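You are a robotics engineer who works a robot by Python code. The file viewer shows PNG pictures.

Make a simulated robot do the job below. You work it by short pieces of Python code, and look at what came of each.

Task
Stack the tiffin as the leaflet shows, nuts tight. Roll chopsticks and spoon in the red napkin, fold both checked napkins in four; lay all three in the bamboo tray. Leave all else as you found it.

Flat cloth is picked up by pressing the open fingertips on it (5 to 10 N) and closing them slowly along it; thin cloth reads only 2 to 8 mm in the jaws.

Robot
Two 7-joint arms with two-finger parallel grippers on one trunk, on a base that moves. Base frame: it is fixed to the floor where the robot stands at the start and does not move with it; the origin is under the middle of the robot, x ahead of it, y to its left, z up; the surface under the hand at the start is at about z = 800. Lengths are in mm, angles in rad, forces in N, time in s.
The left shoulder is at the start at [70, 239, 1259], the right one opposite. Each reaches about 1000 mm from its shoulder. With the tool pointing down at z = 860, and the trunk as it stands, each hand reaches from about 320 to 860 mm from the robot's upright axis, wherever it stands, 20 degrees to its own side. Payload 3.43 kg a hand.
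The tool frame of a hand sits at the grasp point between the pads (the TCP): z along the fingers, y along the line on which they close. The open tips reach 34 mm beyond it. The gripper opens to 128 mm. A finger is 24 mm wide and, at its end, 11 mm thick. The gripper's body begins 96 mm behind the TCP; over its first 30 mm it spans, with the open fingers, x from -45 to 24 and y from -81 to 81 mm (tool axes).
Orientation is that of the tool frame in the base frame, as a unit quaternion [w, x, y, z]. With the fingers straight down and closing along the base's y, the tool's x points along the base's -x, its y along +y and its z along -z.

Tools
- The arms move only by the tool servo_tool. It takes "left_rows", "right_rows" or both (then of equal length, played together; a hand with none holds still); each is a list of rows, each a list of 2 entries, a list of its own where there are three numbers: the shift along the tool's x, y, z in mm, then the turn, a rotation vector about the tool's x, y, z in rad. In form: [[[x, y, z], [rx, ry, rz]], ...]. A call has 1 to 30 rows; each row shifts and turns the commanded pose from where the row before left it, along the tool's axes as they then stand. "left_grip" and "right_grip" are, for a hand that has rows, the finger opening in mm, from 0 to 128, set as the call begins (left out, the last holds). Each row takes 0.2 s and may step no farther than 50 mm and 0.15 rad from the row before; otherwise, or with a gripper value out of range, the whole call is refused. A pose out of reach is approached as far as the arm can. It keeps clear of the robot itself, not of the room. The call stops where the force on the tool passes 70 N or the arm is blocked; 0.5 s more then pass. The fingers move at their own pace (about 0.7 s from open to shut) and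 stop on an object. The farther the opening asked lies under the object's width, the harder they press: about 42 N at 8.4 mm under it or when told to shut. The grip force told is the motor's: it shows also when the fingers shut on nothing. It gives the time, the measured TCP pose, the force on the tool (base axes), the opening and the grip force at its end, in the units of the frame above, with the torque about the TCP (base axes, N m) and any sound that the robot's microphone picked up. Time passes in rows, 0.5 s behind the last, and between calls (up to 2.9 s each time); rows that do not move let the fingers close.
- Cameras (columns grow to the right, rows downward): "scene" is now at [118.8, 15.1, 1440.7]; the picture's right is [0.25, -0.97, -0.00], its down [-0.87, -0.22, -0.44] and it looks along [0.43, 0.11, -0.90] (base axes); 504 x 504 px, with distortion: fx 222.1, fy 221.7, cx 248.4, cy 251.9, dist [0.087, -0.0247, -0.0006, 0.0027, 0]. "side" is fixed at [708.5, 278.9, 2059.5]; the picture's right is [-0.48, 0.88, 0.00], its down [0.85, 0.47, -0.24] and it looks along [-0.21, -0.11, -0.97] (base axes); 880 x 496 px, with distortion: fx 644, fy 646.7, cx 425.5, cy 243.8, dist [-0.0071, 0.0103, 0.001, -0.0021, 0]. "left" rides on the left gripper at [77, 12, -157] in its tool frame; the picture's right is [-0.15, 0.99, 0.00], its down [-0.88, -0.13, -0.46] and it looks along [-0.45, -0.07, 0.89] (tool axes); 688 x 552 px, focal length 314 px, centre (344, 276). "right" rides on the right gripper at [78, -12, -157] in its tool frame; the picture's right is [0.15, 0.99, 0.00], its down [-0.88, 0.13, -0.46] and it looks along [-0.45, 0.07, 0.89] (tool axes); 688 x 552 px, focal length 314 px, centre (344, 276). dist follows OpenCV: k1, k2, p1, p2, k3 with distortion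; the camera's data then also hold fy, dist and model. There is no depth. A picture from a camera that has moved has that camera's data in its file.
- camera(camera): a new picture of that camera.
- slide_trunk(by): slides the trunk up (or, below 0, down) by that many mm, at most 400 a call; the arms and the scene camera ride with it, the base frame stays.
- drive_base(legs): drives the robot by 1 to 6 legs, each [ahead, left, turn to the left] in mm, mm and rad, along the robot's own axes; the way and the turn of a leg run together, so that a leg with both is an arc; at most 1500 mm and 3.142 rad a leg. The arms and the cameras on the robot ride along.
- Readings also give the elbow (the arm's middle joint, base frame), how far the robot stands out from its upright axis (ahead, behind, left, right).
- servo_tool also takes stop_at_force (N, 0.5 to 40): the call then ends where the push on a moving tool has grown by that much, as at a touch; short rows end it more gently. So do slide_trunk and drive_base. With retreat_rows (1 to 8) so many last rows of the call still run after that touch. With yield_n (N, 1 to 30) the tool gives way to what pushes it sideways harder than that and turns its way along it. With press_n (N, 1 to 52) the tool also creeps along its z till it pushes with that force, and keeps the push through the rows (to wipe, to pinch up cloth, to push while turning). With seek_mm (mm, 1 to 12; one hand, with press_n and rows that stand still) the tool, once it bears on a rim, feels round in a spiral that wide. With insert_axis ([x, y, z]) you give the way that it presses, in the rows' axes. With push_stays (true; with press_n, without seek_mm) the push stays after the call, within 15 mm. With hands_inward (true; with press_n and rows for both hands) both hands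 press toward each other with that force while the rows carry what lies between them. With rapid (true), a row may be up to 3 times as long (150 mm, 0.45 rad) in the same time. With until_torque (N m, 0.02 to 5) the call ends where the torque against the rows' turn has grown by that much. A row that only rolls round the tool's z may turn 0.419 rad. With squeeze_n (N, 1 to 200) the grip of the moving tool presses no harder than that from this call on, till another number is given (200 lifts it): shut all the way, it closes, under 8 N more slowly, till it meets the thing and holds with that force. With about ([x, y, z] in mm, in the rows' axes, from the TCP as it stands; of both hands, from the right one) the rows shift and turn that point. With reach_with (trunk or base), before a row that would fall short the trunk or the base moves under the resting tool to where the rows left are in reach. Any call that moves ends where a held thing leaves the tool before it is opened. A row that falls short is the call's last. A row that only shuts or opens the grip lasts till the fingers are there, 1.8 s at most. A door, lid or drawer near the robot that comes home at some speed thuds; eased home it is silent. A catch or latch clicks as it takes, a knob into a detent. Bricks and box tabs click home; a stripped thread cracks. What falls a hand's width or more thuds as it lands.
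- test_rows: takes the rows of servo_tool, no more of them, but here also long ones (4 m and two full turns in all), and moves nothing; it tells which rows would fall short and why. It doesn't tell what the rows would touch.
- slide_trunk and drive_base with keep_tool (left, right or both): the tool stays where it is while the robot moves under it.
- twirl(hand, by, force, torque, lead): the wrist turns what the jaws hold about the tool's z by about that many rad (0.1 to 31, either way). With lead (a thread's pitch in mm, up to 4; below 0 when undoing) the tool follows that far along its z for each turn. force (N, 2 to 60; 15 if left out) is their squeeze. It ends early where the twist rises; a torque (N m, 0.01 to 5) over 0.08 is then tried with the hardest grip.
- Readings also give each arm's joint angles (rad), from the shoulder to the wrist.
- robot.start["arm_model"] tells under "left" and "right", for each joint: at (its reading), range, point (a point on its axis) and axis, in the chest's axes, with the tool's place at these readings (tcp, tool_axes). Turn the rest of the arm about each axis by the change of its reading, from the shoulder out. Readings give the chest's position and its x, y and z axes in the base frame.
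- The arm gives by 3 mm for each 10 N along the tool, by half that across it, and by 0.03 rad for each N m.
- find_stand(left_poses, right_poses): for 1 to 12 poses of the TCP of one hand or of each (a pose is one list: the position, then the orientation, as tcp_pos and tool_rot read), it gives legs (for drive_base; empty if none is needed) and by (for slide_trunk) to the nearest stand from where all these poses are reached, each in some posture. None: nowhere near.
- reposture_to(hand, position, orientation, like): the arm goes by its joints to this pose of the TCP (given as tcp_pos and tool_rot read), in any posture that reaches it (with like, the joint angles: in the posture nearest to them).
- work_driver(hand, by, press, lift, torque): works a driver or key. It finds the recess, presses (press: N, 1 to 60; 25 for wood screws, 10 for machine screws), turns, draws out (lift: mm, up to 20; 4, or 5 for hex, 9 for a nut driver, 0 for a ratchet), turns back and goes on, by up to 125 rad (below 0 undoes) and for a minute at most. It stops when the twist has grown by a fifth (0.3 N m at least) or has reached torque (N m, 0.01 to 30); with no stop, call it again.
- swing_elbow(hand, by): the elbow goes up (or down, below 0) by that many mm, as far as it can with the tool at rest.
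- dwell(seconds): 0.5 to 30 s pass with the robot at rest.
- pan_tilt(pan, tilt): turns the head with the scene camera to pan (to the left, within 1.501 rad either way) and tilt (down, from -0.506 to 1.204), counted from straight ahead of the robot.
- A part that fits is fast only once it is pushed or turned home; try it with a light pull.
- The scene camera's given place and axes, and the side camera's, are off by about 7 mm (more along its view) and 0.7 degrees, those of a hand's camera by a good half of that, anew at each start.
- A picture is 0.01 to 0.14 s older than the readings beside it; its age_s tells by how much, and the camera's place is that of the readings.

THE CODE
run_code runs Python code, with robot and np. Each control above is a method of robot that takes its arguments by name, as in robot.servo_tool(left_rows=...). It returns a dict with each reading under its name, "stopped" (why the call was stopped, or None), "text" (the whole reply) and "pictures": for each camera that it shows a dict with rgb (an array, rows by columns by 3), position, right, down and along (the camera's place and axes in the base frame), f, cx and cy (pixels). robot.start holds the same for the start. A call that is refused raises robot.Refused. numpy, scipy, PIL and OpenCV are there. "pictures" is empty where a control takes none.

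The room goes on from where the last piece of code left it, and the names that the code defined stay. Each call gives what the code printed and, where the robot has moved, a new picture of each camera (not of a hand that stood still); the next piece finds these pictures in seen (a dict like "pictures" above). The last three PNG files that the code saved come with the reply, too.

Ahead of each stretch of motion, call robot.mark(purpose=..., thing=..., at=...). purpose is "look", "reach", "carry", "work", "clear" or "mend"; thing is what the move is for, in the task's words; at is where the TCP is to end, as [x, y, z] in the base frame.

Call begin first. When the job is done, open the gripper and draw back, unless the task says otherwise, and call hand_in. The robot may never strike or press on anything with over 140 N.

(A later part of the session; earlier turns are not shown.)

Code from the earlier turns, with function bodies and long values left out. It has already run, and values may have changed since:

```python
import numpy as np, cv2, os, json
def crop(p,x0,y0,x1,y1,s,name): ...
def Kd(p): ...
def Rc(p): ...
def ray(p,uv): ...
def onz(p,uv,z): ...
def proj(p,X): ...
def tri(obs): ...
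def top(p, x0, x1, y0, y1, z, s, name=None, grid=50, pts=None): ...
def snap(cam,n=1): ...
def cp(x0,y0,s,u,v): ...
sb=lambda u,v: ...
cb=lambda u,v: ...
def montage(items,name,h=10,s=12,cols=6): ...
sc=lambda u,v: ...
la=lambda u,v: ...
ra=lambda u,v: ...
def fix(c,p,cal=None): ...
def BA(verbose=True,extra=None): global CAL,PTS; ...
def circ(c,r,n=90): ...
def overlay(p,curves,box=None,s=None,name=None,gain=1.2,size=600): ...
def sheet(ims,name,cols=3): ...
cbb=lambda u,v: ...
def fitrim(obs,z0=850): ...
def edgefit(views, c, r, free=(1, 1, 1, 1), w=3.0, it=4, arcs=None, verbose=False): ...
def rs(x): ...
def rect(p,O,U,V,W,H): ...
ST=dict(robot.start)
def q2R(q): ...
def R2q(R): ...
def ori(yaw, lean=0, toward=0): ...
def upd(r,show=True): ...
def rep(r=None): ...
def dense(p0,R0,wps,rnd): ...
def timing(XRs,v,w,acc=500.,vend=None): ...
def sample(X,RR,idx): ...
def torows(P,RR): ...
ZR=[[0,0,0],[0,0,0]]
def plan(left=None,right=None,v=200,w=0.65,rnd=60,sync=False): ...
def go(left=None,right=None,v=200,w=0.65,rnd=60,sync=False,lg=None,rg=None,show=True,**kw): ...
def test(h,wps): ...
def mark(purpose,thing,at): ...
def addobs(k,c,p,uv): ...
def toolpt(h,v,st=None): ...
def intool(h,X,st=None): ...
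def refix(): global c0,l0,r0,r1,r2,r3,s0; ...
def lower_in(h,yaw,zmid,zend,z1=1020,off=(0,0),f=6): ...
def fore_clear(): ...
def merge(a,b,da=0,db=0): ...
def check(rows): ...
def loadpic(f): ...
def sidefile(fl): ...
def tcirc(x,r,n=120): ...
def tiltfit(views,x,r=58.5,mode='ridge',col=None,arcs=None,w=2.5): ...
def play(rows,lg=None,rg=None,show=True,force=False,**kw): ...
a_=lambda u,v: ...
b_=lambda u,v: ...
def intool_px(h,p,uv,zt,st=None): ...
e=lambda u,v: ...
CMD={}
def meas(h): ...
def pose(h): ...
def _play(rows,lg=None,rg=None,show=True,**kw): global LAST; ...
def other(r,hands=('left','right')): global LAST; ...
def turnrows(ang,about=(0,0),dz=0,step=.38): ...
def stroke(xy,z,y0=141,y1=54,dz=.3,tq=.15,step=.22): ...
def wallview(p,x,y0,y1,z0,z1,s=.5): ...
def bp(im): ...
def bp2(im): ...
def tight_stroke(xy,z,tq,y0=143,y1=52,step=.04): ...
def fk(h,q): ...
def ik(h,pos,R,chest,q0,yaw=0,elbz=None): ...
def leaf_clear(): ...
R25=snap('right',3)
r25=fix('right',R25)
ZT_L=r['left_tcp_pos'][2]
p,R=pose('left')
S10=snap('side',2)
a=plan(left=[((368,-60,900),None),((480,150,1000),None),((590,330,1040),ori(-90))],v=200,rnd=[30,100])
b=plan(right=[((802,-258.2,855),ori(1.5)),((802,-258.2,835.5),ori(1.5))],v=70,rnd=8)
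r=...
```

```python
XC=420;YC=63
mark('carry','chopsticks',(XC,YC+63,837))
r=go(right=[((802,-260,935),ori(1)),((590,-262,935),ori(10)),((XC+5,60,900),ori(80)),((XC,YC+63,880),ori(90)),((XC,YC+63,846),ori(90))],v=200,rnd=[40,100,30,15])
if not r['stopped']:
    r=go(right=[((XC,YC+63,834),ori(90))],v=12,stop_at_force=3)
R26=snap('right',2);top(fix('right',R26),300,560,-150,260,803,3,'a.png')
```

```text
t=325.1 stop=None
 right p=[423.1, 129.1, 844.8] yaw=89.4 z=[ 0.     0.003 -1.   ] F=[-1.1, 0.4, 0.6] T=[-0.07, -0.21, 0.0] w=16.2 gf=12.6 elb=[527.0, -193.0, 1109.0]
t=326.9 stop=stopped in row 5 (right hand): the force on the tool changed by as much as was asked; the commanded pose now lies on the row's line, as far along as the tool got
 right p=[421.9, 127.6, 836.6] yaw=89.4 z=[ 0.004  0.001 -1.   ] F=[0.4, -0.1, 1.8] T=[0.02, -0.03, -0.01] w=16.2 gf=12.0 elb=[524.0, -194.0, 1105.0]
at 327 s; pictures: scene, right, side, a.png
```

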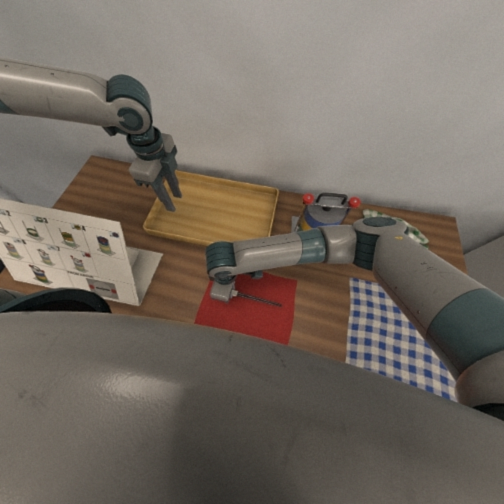

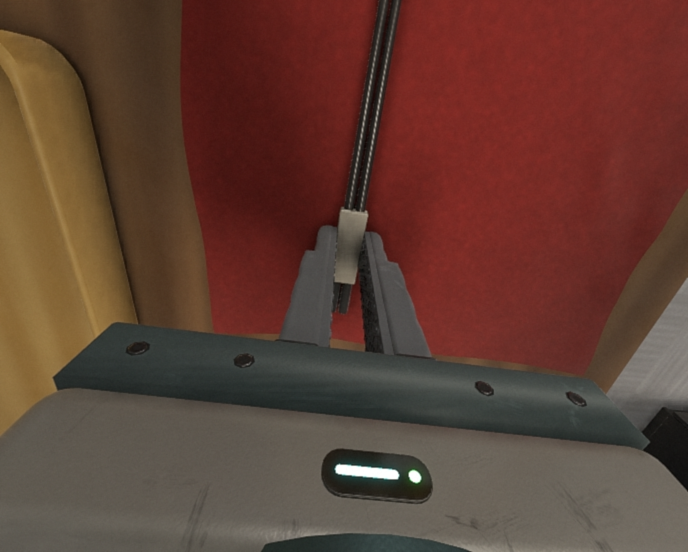

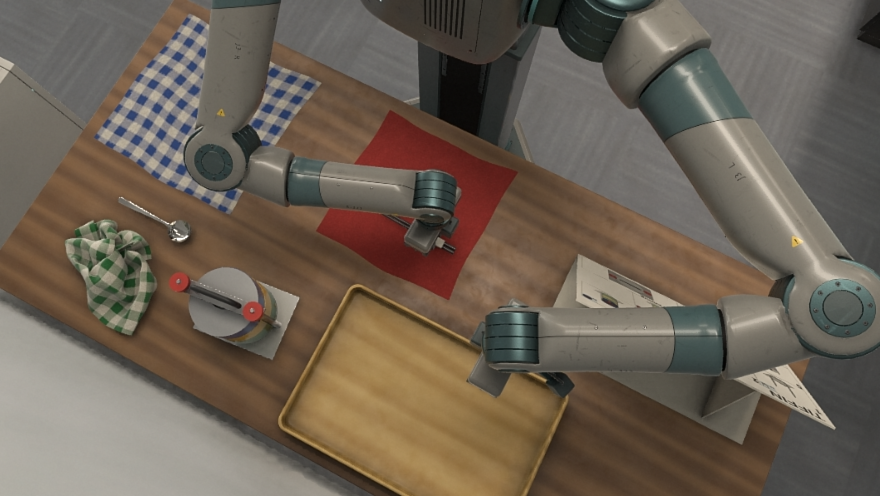

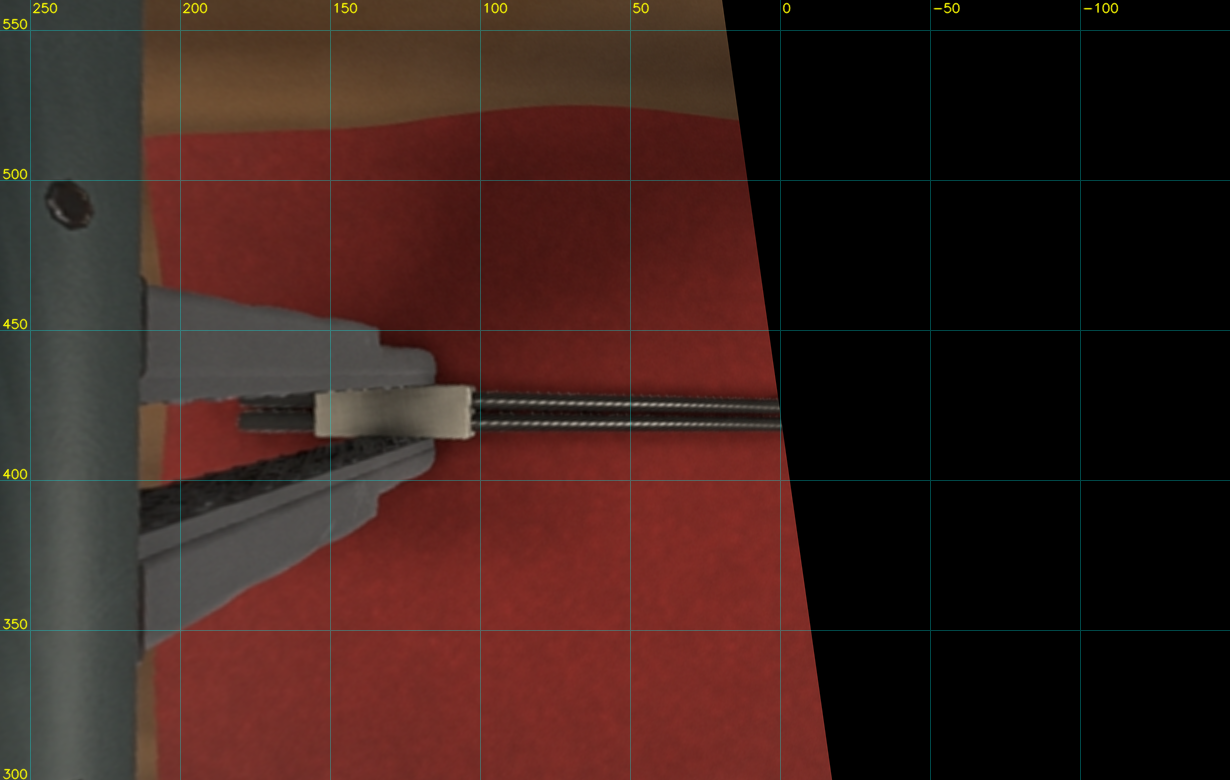

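```python
mark('reach','spoon',(656,-388,836))
b=plan(right=[((421.5,127,900),ori(90)),((500,-300,925),None),((656,-388,915),None),((656,-388,875),ori(91))],v=220,rnd=[30,120,20]);b['right']=[ZR]+b['right']
r=play(b,rg=28)
R27=snap('right',3);r27=fix('right',R27);top(r27,610,720,-500,-280,810,5,'a.png',grid=20)
```

```text
t=331.6 stop=None
 right p=[659.1, -387.6, 874.8] yaw=91.1 z=[-0.004  0.001 -1.   ] F=[-0.2, 0.2, 0.5] T=[-0.05, -0.06, -0.01] w=28.2 gf=0.0 elb=[426.0, -580.0, 1269.0]
at 332 s; pictures: scene, right, side, a.png
```

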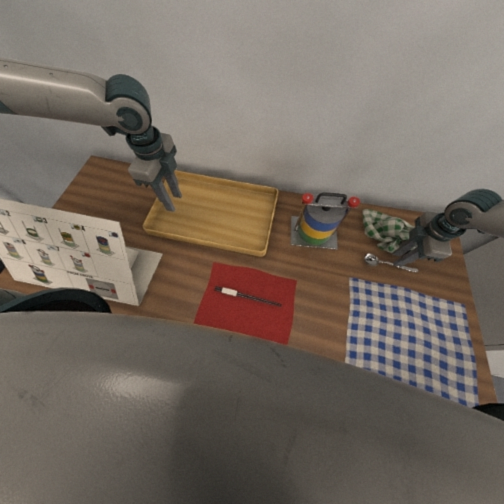

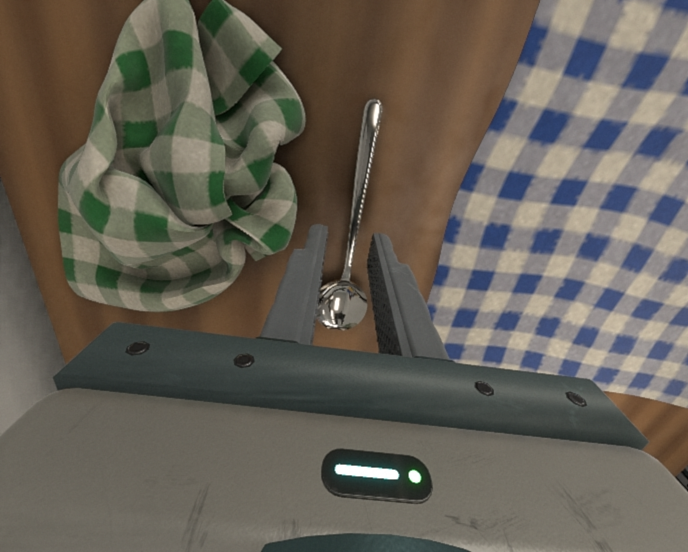

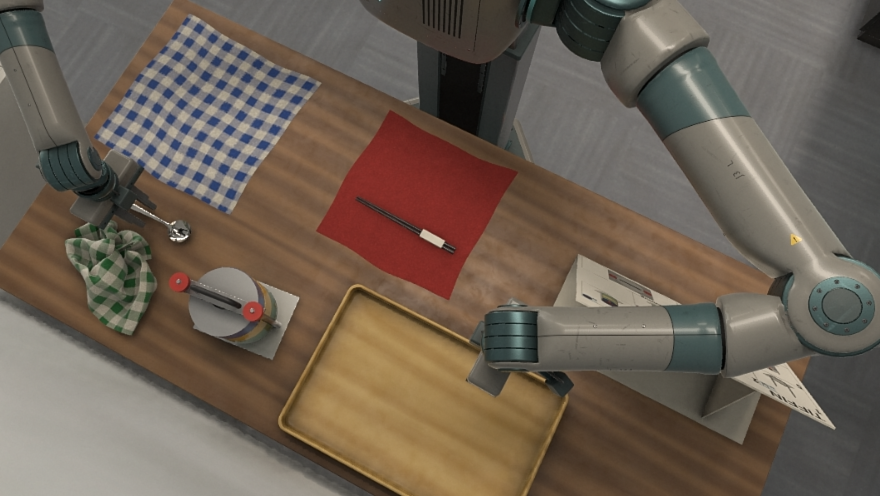

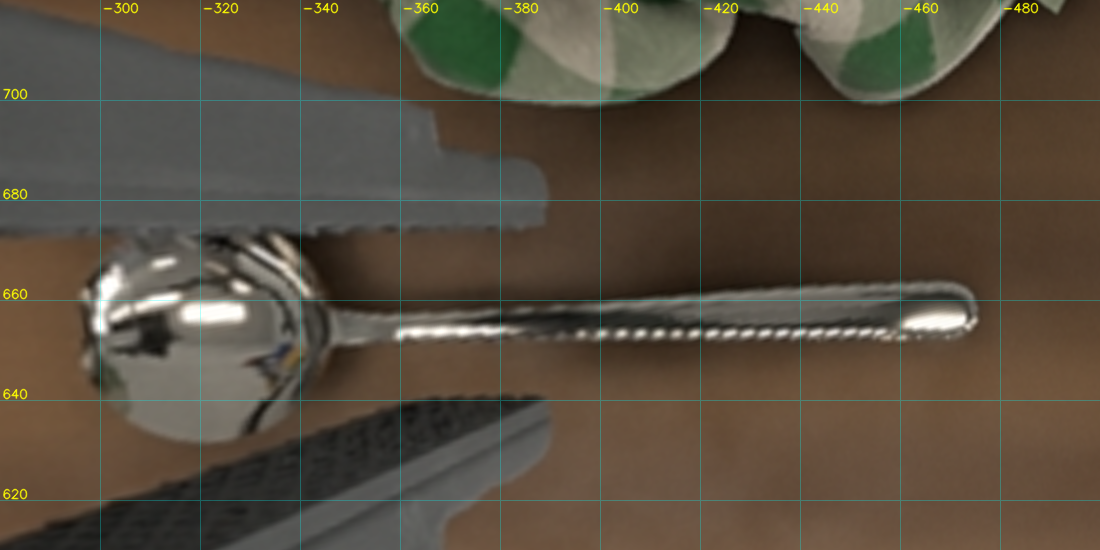

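```python
r=go(right=[((654.5,-386,858),ori(91.3)),((654.5,-386,837),ori(91.3))],v=70,rnd=8)
if not r['stopped'] and abs(r['right_ft_force'][2])<4:
    r=play({'right':[ZR]},rg=0,squeeze_n=14);ST28=dict(ST)
    R28=snap('right',2)
    if 4<r['right_grip_width']<11:
        mark('carry','spoon',(421,YC,846))
        r=go(right=[((650,-386,905),ori(91)),((500,-290,915),None),((421,YC,895),None),((421,YC,866),ori(90))],v=200,rnd=[30,100,15])
R29=snap('right',3);crop(R29,230,40,470,360,4,'a.png')
```

```text
t=333.0 stop=None
 right p=[655.8, -385.5, 836.5] yaw=91.7 z=[-0.004  0.001 -1.   ] F=[-0.2, -0.3, 0.1] T=[0.06, -0.04, -0.01] w=28.2 gf=0.0 elb=[430.0, -571.0, 1249.0]
t=334.5 stop=None
 right p=[656.0, -385.4, 836.5] yaw=91.7 z=[-0.003 -0.    -1.   ] F=[-0.5, -0.2, 0.9] T=[0.05, -0.12, 0.0] w=6.5 gf=8.9 elb=[430.0, -571.0, 1249.0]
t=338.8 stop=None
 right p=[421.0, 63.7, 865.5] yaw=90.2 z=[ 0. -0. -1.] F=[-0.4, -0.1, 0.0] T=[0.0, -0.07, 0.0] w=6.2 gf=14.2 elb=[533.0, -256.0, 1113.0]
at 339 s; pictures: scene, right, side, a.png
```

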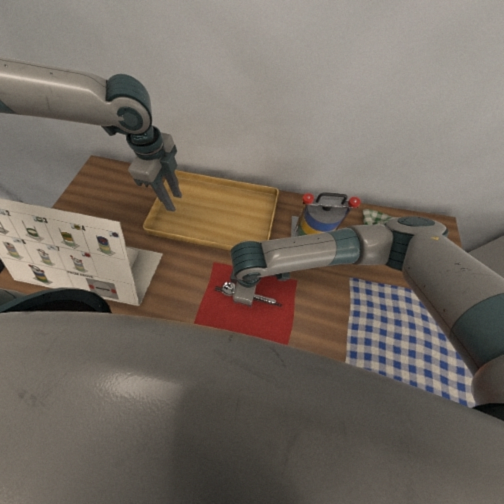

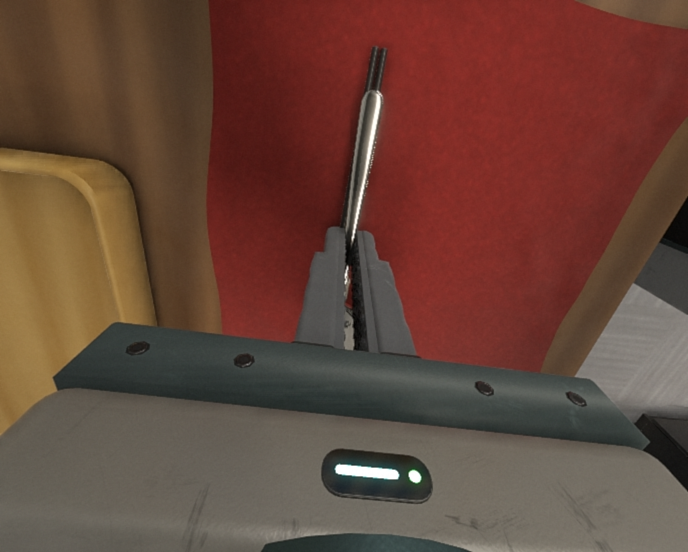

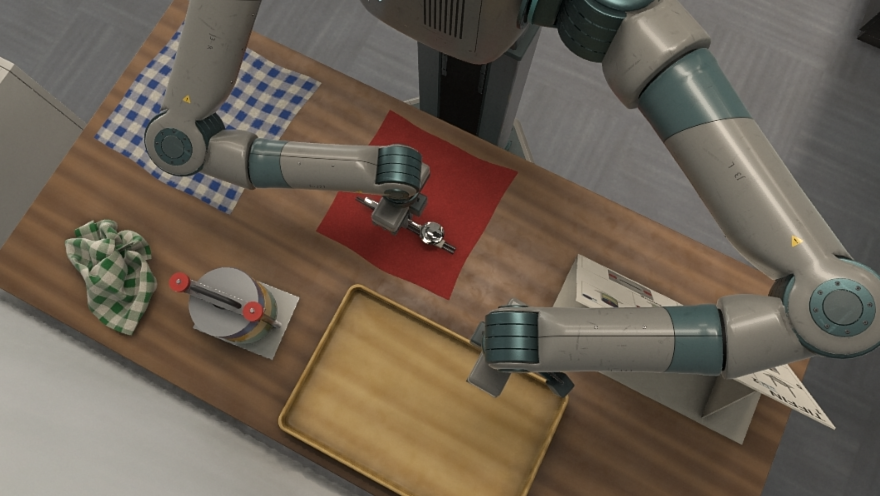

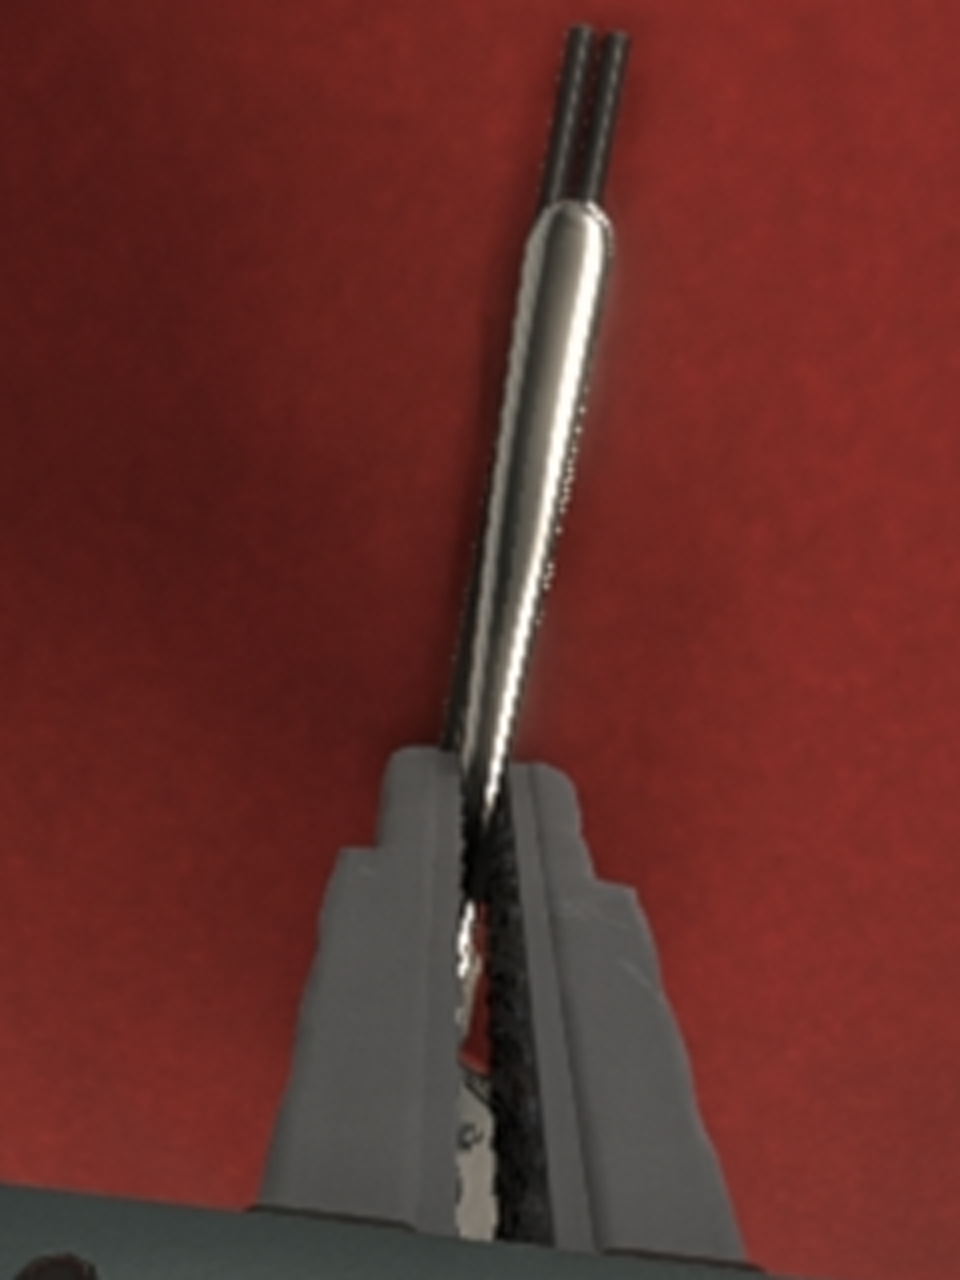

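```python
r=go(right=[((421.3,YC,852),ori(90))],v=40,show=False)
r=go(right=[((421.3,YC,842),ori(90))],v=10,stop_at_force=3)
mark('reach','red napkin',(499,-55,836))
b=plan(right=[((421.3,YC,905),ori(90)),((497,-55,890),ori(90))],v=150,rnd=25);b['right']=[ZR]+b['right']
r=play(b,rg=30)
r=other(robot.drive_base(legs=[[-110,0,0]],keep_tool='right'));print(r['robot x, y, heading'],leaf_clear())
r=other(robot.slide_trunk(by=90,keep_tool='both'));print(r['chest position'],leaf_clear())
S11=snap('side',3);top(fix('side',S11),180,600,-150,280,801,2.6,'a.png')
```

```text
t=341.8 stop=stopped in row 6 (right hand): the force on the tool changed by as much as was asked; the commanded pose now lies on the row's line, as far along as the tool got
 right p=[421.2, 63.0, 843.6] yaw=90.2 z=[ 0. -0. -1.] F=[-0.7, 0.3, 0.6] T=[0.01, -0.13, 0.01] w=6.2 gf=14.5 elb=[526.0, -258.0, 1103.0]
t=344.4 stop=None
 right p=[496.4, -54.6, 890.0] yaw=90.2 z=[-0.003 -0.    -1.   ] F=[-0.4, 0.0, 0.2] T=[-0.02, -0.09, -0.01] w=30.2 gf=0.0 elb=[533.0, -390.0, 1164.0]
t=347.3 stop=None
 left p=[483.5, 328.9, 1037.3] yaw=-90.5 z=[-0.006 -0.003 -1.   ] F=[-0.7, 0.0, -0.5] T=[-0.03, -0.12, 0.02] w=40.5 gf=0.0 elb=[303.0, 600.0, 1372.0]
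 right p=[498.4, -55.2, 889.6] yaw=90.2 z=[-0.001 -0.001 -1.   ] F=[-0.6, 0.1, -0.4] T=[-0.03, -0.12, 0.0] w=30.2 gf=0.0 elb=[441.0, -384.0, 1193.0]
[-0.4, -0.7, 0.002] (220, 340)
t=349.6 stop=None
 left p=[482.9, 328.9, 1037.3] yaw=-90.5 z=[-0.006 -0.003 -1.   ] F=[-0.4, 0.0, -0.2] T=[-0.01, -0.06, 0.0] w=40.5 gf=0.2 elb=[320.0, 589.0, 1422.0]
 right p=[497.9, -55.0, 889.7] yaw=90.2 z=[-0.001 -0.001 -1.   ] F=[0.2, 0.0, -0.1] T=[0.0, 0.01, 0.0] w=30.2 gf=0.2 elb=[422.0, -368.0, 1237.0]
[6.6, 1.5, 1448.3] (220, 380)
at 350 s; pictures: scene, right, left, side, a.png
```

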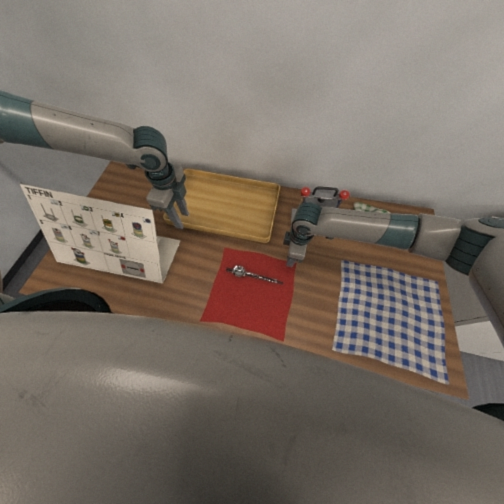

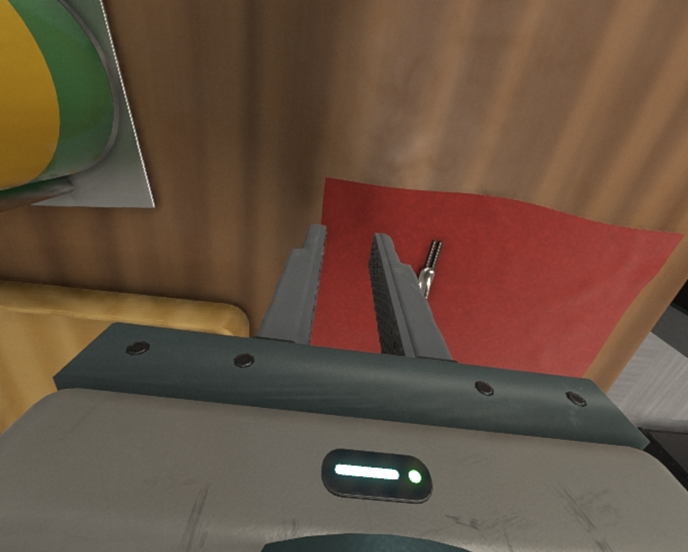

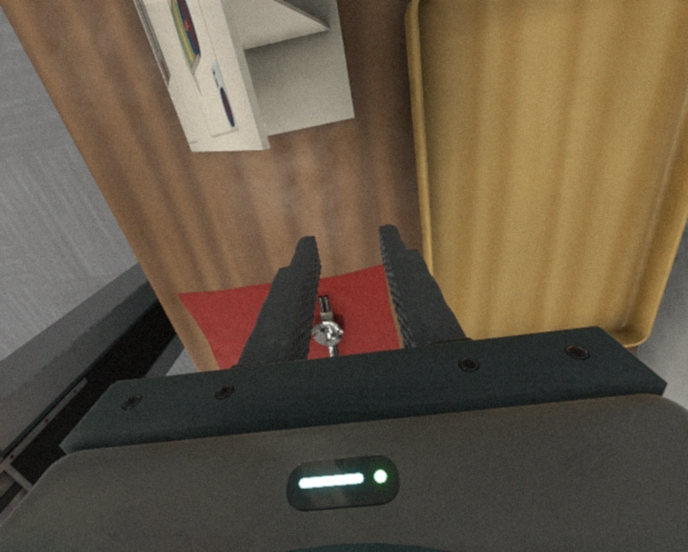

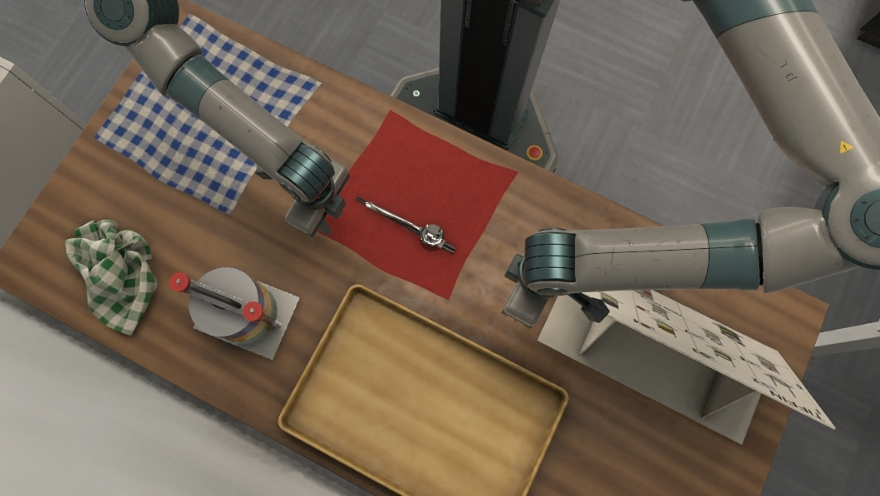

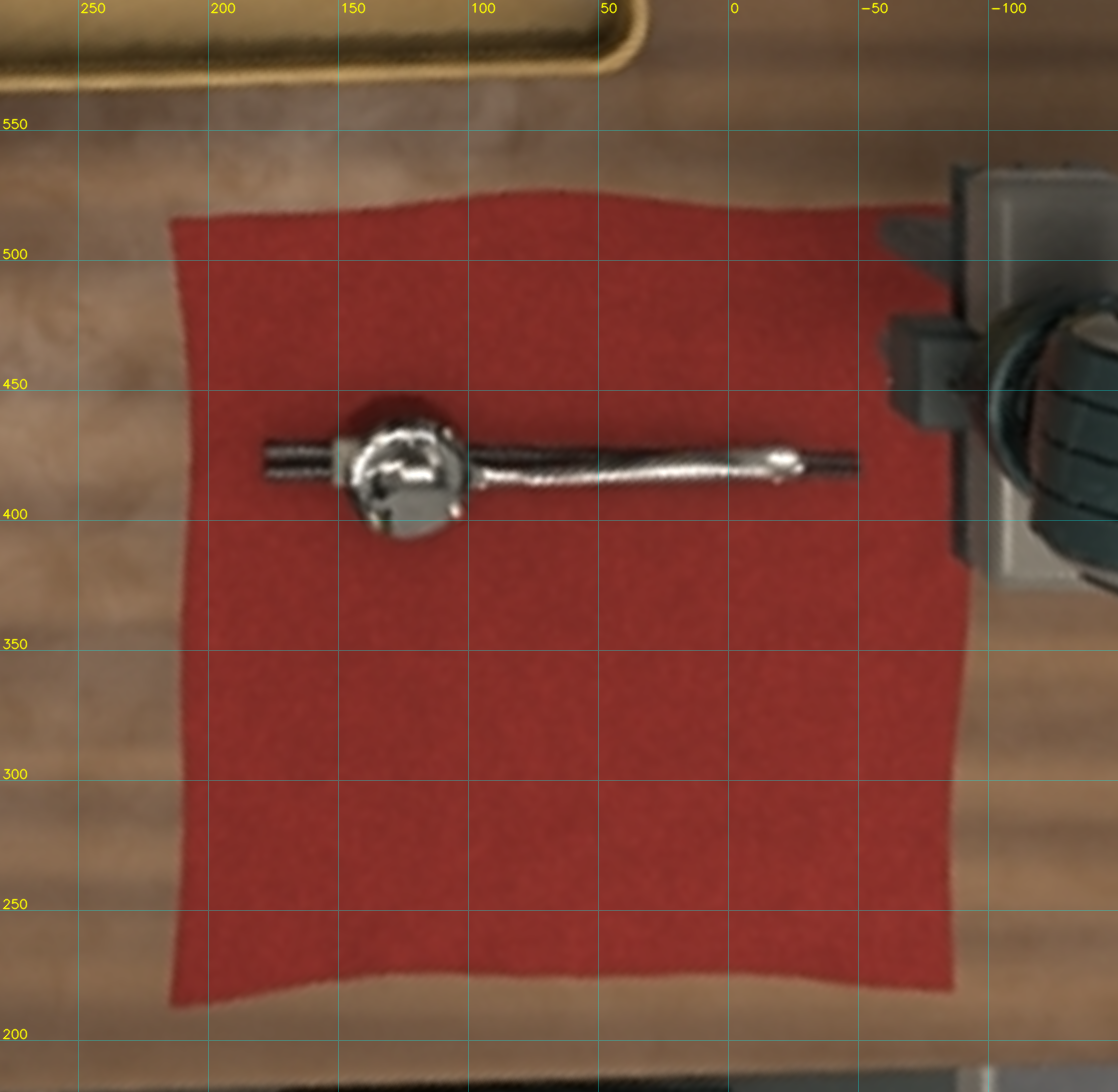

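```python
def pinch(hands,press=7,sq=25,n=3):
    r=play({h:[ZR]*n for h in hands},press_n=press,force=True)
    if r['stopped']: return r
    return play({h:[ZR]*2 for h in hands},lg=0,rg=0,press_n=press,squeeze_n=sq,force=True)
mark('reach','red napkin',(494.5,180,835))
r=go(left=[((494,190,930),None),((494.5,180,838),ori(-90))],right=[((498,-55,838),ori(90))],v=130,rnd=60,lg=30);print(leaf_clear())
mark('work','red napkin',(494.5,180,835))
r=pinch(['left','right'])
L14=snap('left',2);R30=snap('right',2)
sheet([cv2.resize(p['rgb'][120:340,230:470],None,fx=3.5,fy=3.5,interpolation=cv2.INTER_CUBIC) for p in(L14,R30)],'a.png',2)
```

```text
t=352.5 stop=None
 left p=[494.8, 179.9, 838.4] yaw=-90.0 z=[ 0.     0.003 -1.   ] F=[-0.5, 0.0, -0.4] T=[-0.03, -0.09, 0.02] w=29.5 gf=0.1 elb=[412.0, 438.0, 1278.9]
 right p=[498.0, -55.2, 838.4] yaw=90.2 z=[ 0. -0. -1.] F=[0.1, 0.3, 0.5] T=[-0.05, 0.01, 0.0] w=30.2 gf=0.1 elb=[410.0, -355.0, 1210.0]
(142, 218)
t=353.4 stop=None
 left p=[494.5, 179.0, 835.2] yaw=-90.0 z=[ 0.004  0.001 -1.   ] F=[-0.8, 0.8, 7.6] T=[-0.03, -0.03, 0.0] w=29.2 gf=0.2 elb=[412.0, 436.0, 1277.0]
 right p=[498.1, -55.4, 835.4] yaw=90.2 z=[ 0.003  0.    -1.   ] F=[-0.5, -0.1, 9.0] T=[0.04, -0.04, 0.01] w=30.2 gf=0.0 elb=[409.0, -353.0, 1209.0]
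t=355.7 stop=None
 left p=[495.3, 178.7, 835.3] yaw=-90.2 z=[ 0.001 -0.001 -1.   ] F=[-0.6, -0.2, 6.5] T=[-0.08, -0.13, 0.03] w=1.8 gf=26.2 elb=[412.0, 437.0, 1277.0]
 right p=[498.3, -55.4, 835.4] yaw=90.2 z=[ 0.003  0.003 -1.   ] F=[-0.4, -0.1, 7.5] T=[0.09, -0.05, 0.01] w=6.0 gf=24.4 elb=[409.0, -354.0, 1208.0]
at 356 s; pictures: scene, right, left, side, a.png
```

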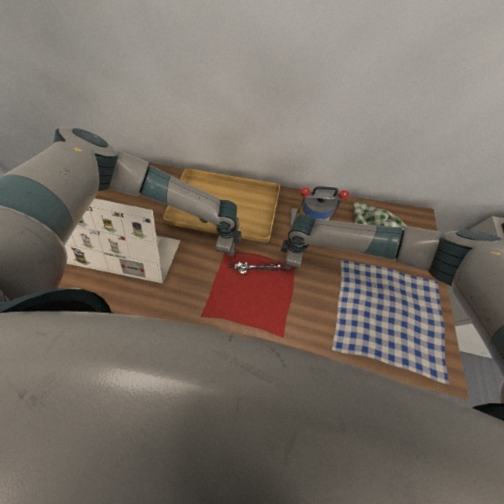

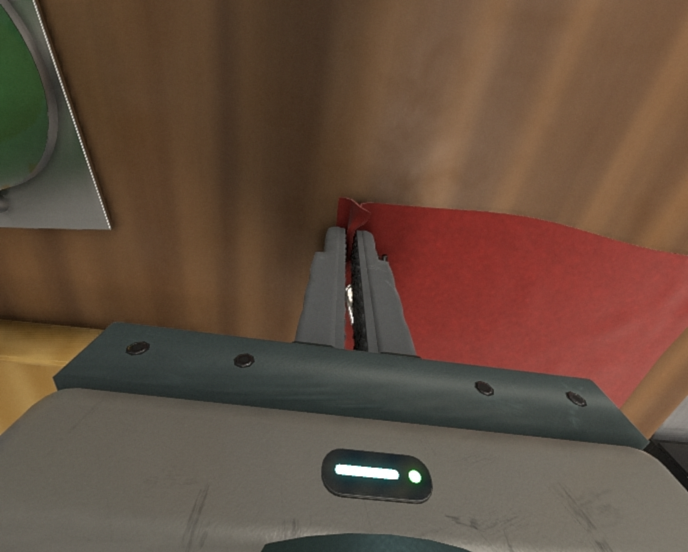

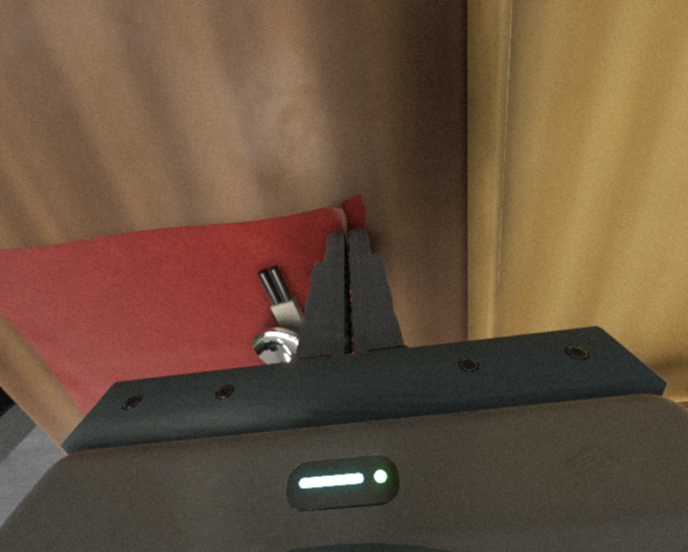

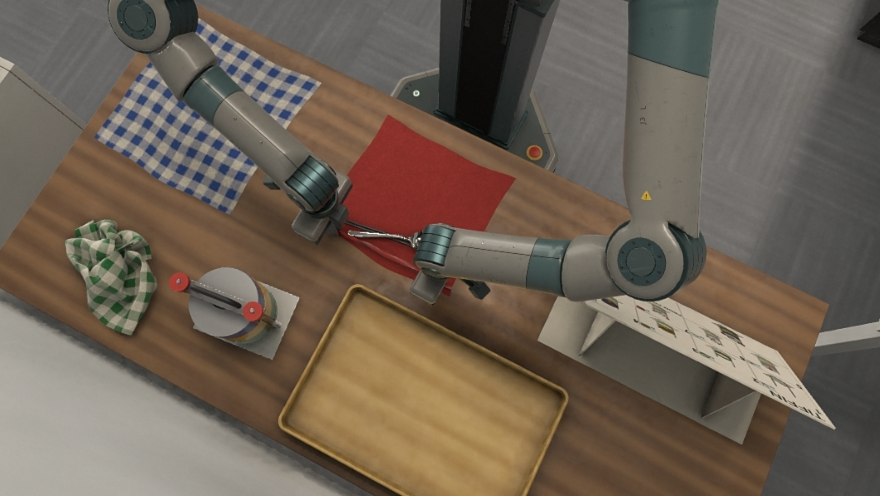

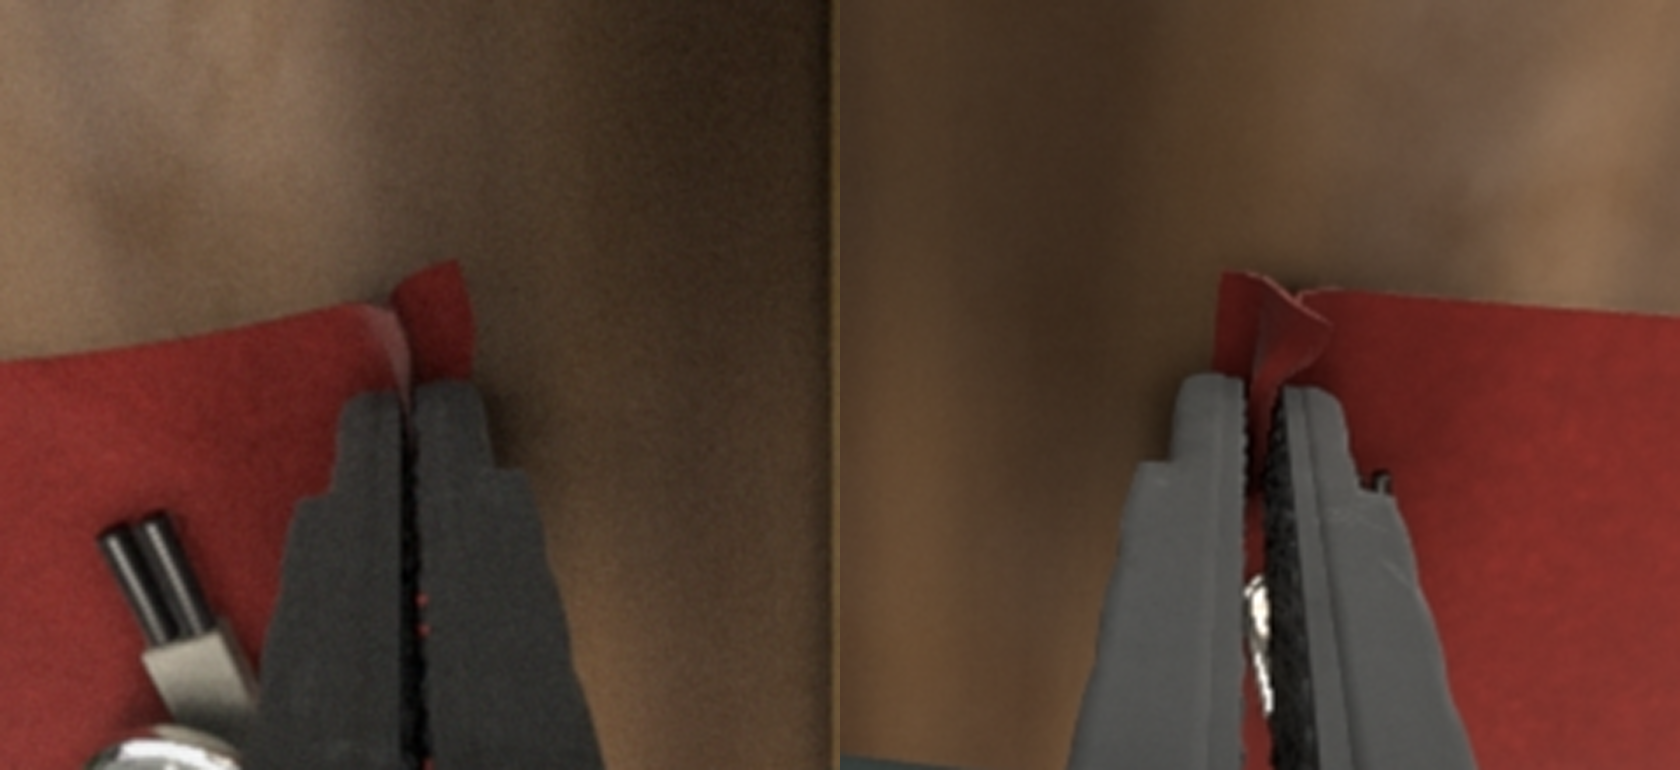

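```python
S12=snap('side',4);C12=snap('scene',5)
sheet([top(fix('side',S12),200,600,-150,280,803,2),top(fix('scene',C12),200,600,-150,280,803,2)],'a.png',2)
sheet([top(fix('left',L14),380,560,60,260,805,4,grid=20),top(fix('right',R30),380,560,-120,80,805,4,grid=20)],'b.png',2)
```

```text
at 356 s; pictures: a.png, b.png
```

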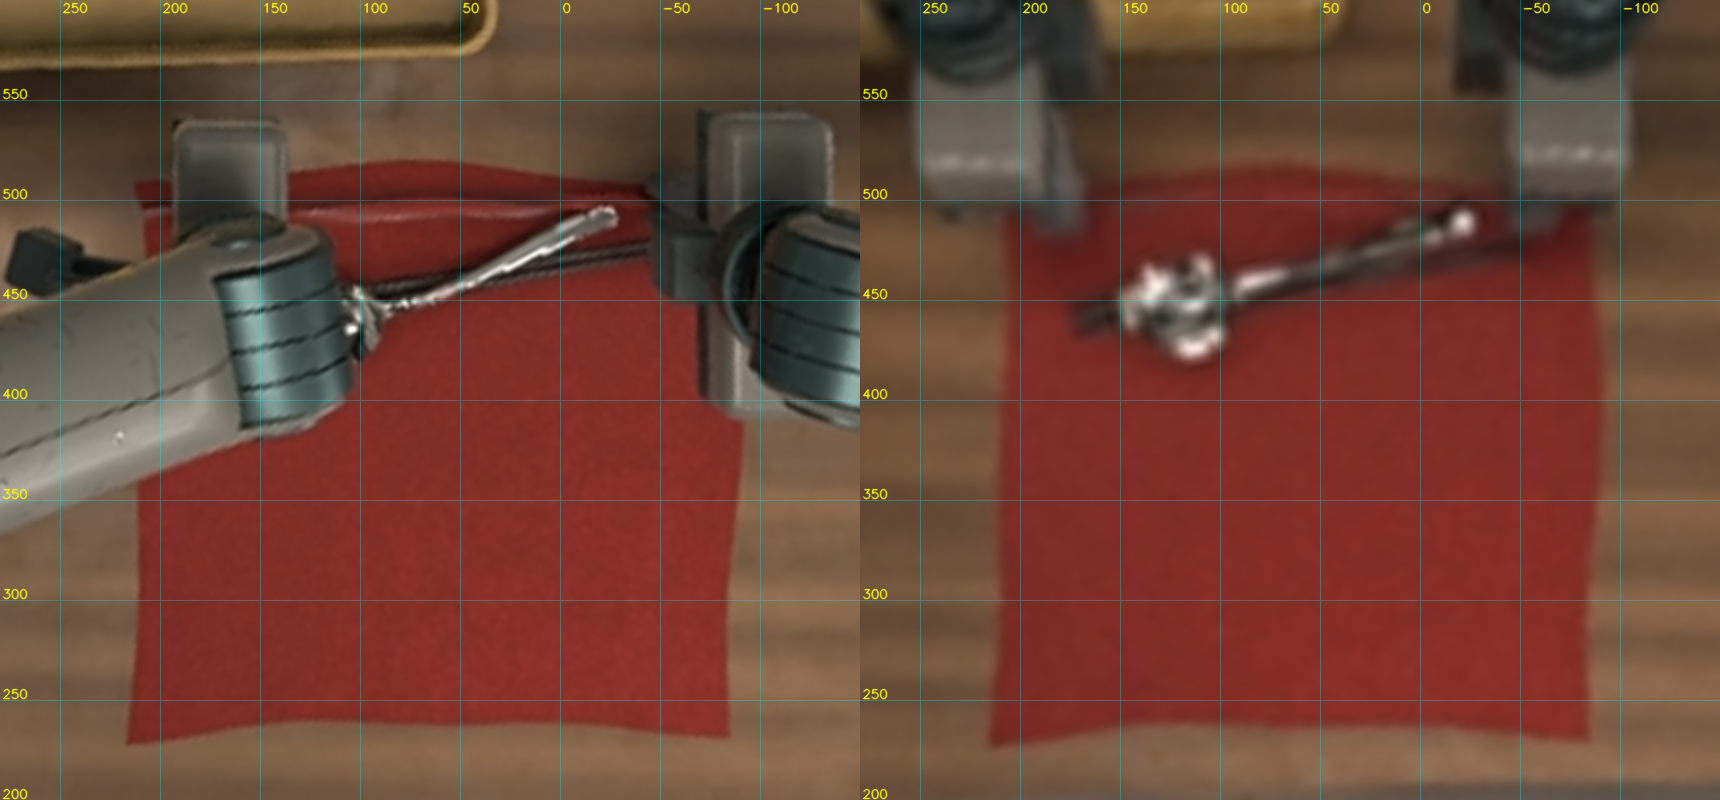

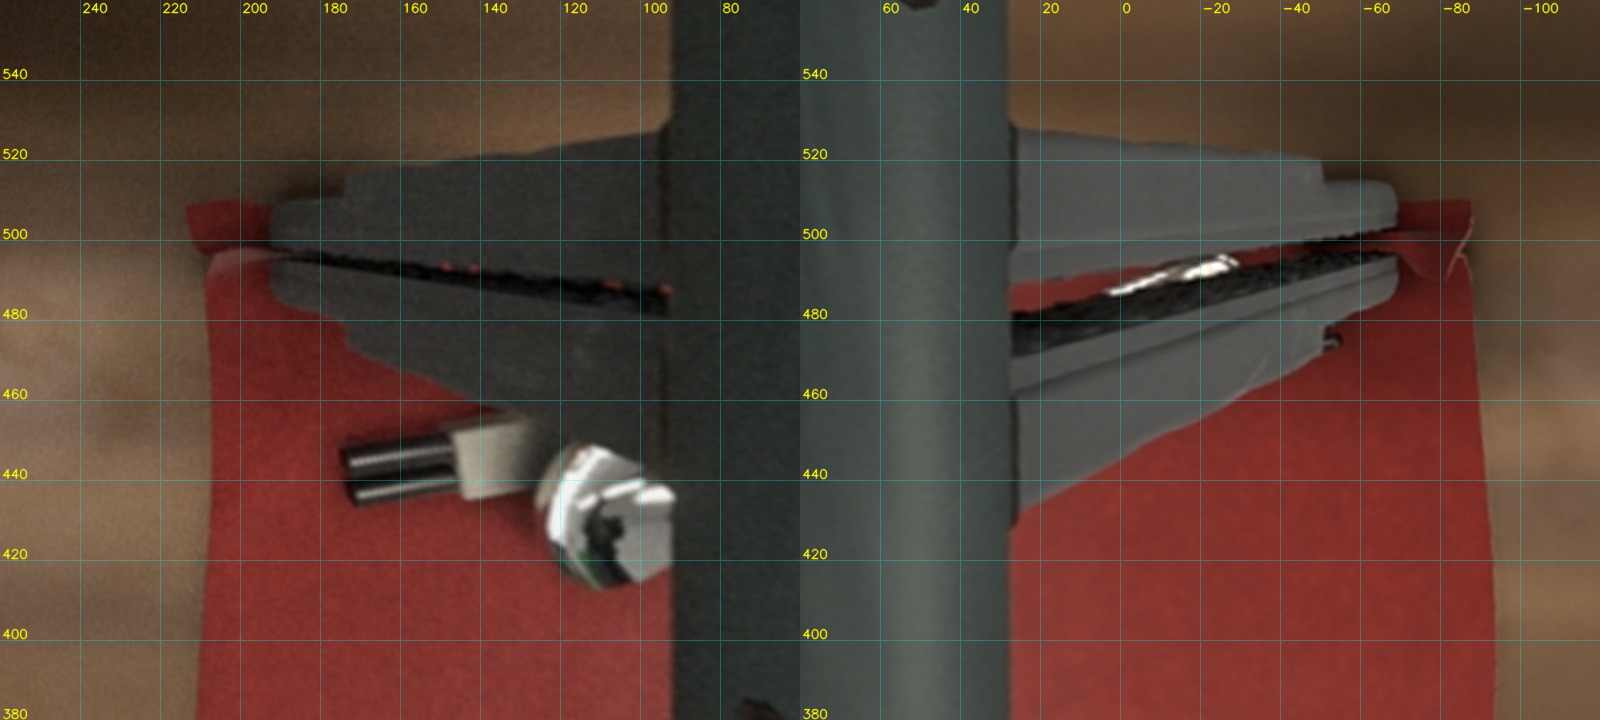

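```python
def tipw(tip,yaw,lean=0,toward=0):
    R=ori(yaw,lean,toward);return (np.array(tip,float)-R.apply([0,0,34]),R)
mark('work','red napkin',(420,180,900))
r=go(left=[tipw((488,179,812),-90),tipw((430,179,866),-90,10)],right=[tipw((490,-55.5,812),90),tipw((430,-55.5,866),90,10)],v=35,rnd=8,sync=True);print(leaf_clear())
def look(x0,x1,y0,y1,z=803,s=2,n=3,name='a.png'):
    global SS,CC
    SS=fix('side',snap('side',n));CC=fix('scene',snap('scene',n+1))
    sheet([top(SS,x0,x1,y0,y1,z,s),top(CC,x0,x1,y0,y1,z,s)],name,2)
look(200,600,-150,280)
```

```text
t=359.4 stop=None
 left p=[423.5, 179.9, 896.4] yaw=-89.9 z=[ 0.172  0.    -0.985] F=[-0.2, 0.3, -0.6] T=[-0.12, -0.04, -0.02] w=1.8 gf=25.1 elb=[384.0, 482.0, 1281.0]
 right p=[423.8, -55.7, 896.8] yaw=89.7 z=[ 0.168  0.001 -0.986] F=[0.3, 0.4, -0.2] T=[0.0, 0.02, -0.01] w=6.0 gf=24.2 elb=[396.0, -386.0, 1208.0]
(171, 227)
at 361 s; pictures: scene, right, left, side, a.png
```

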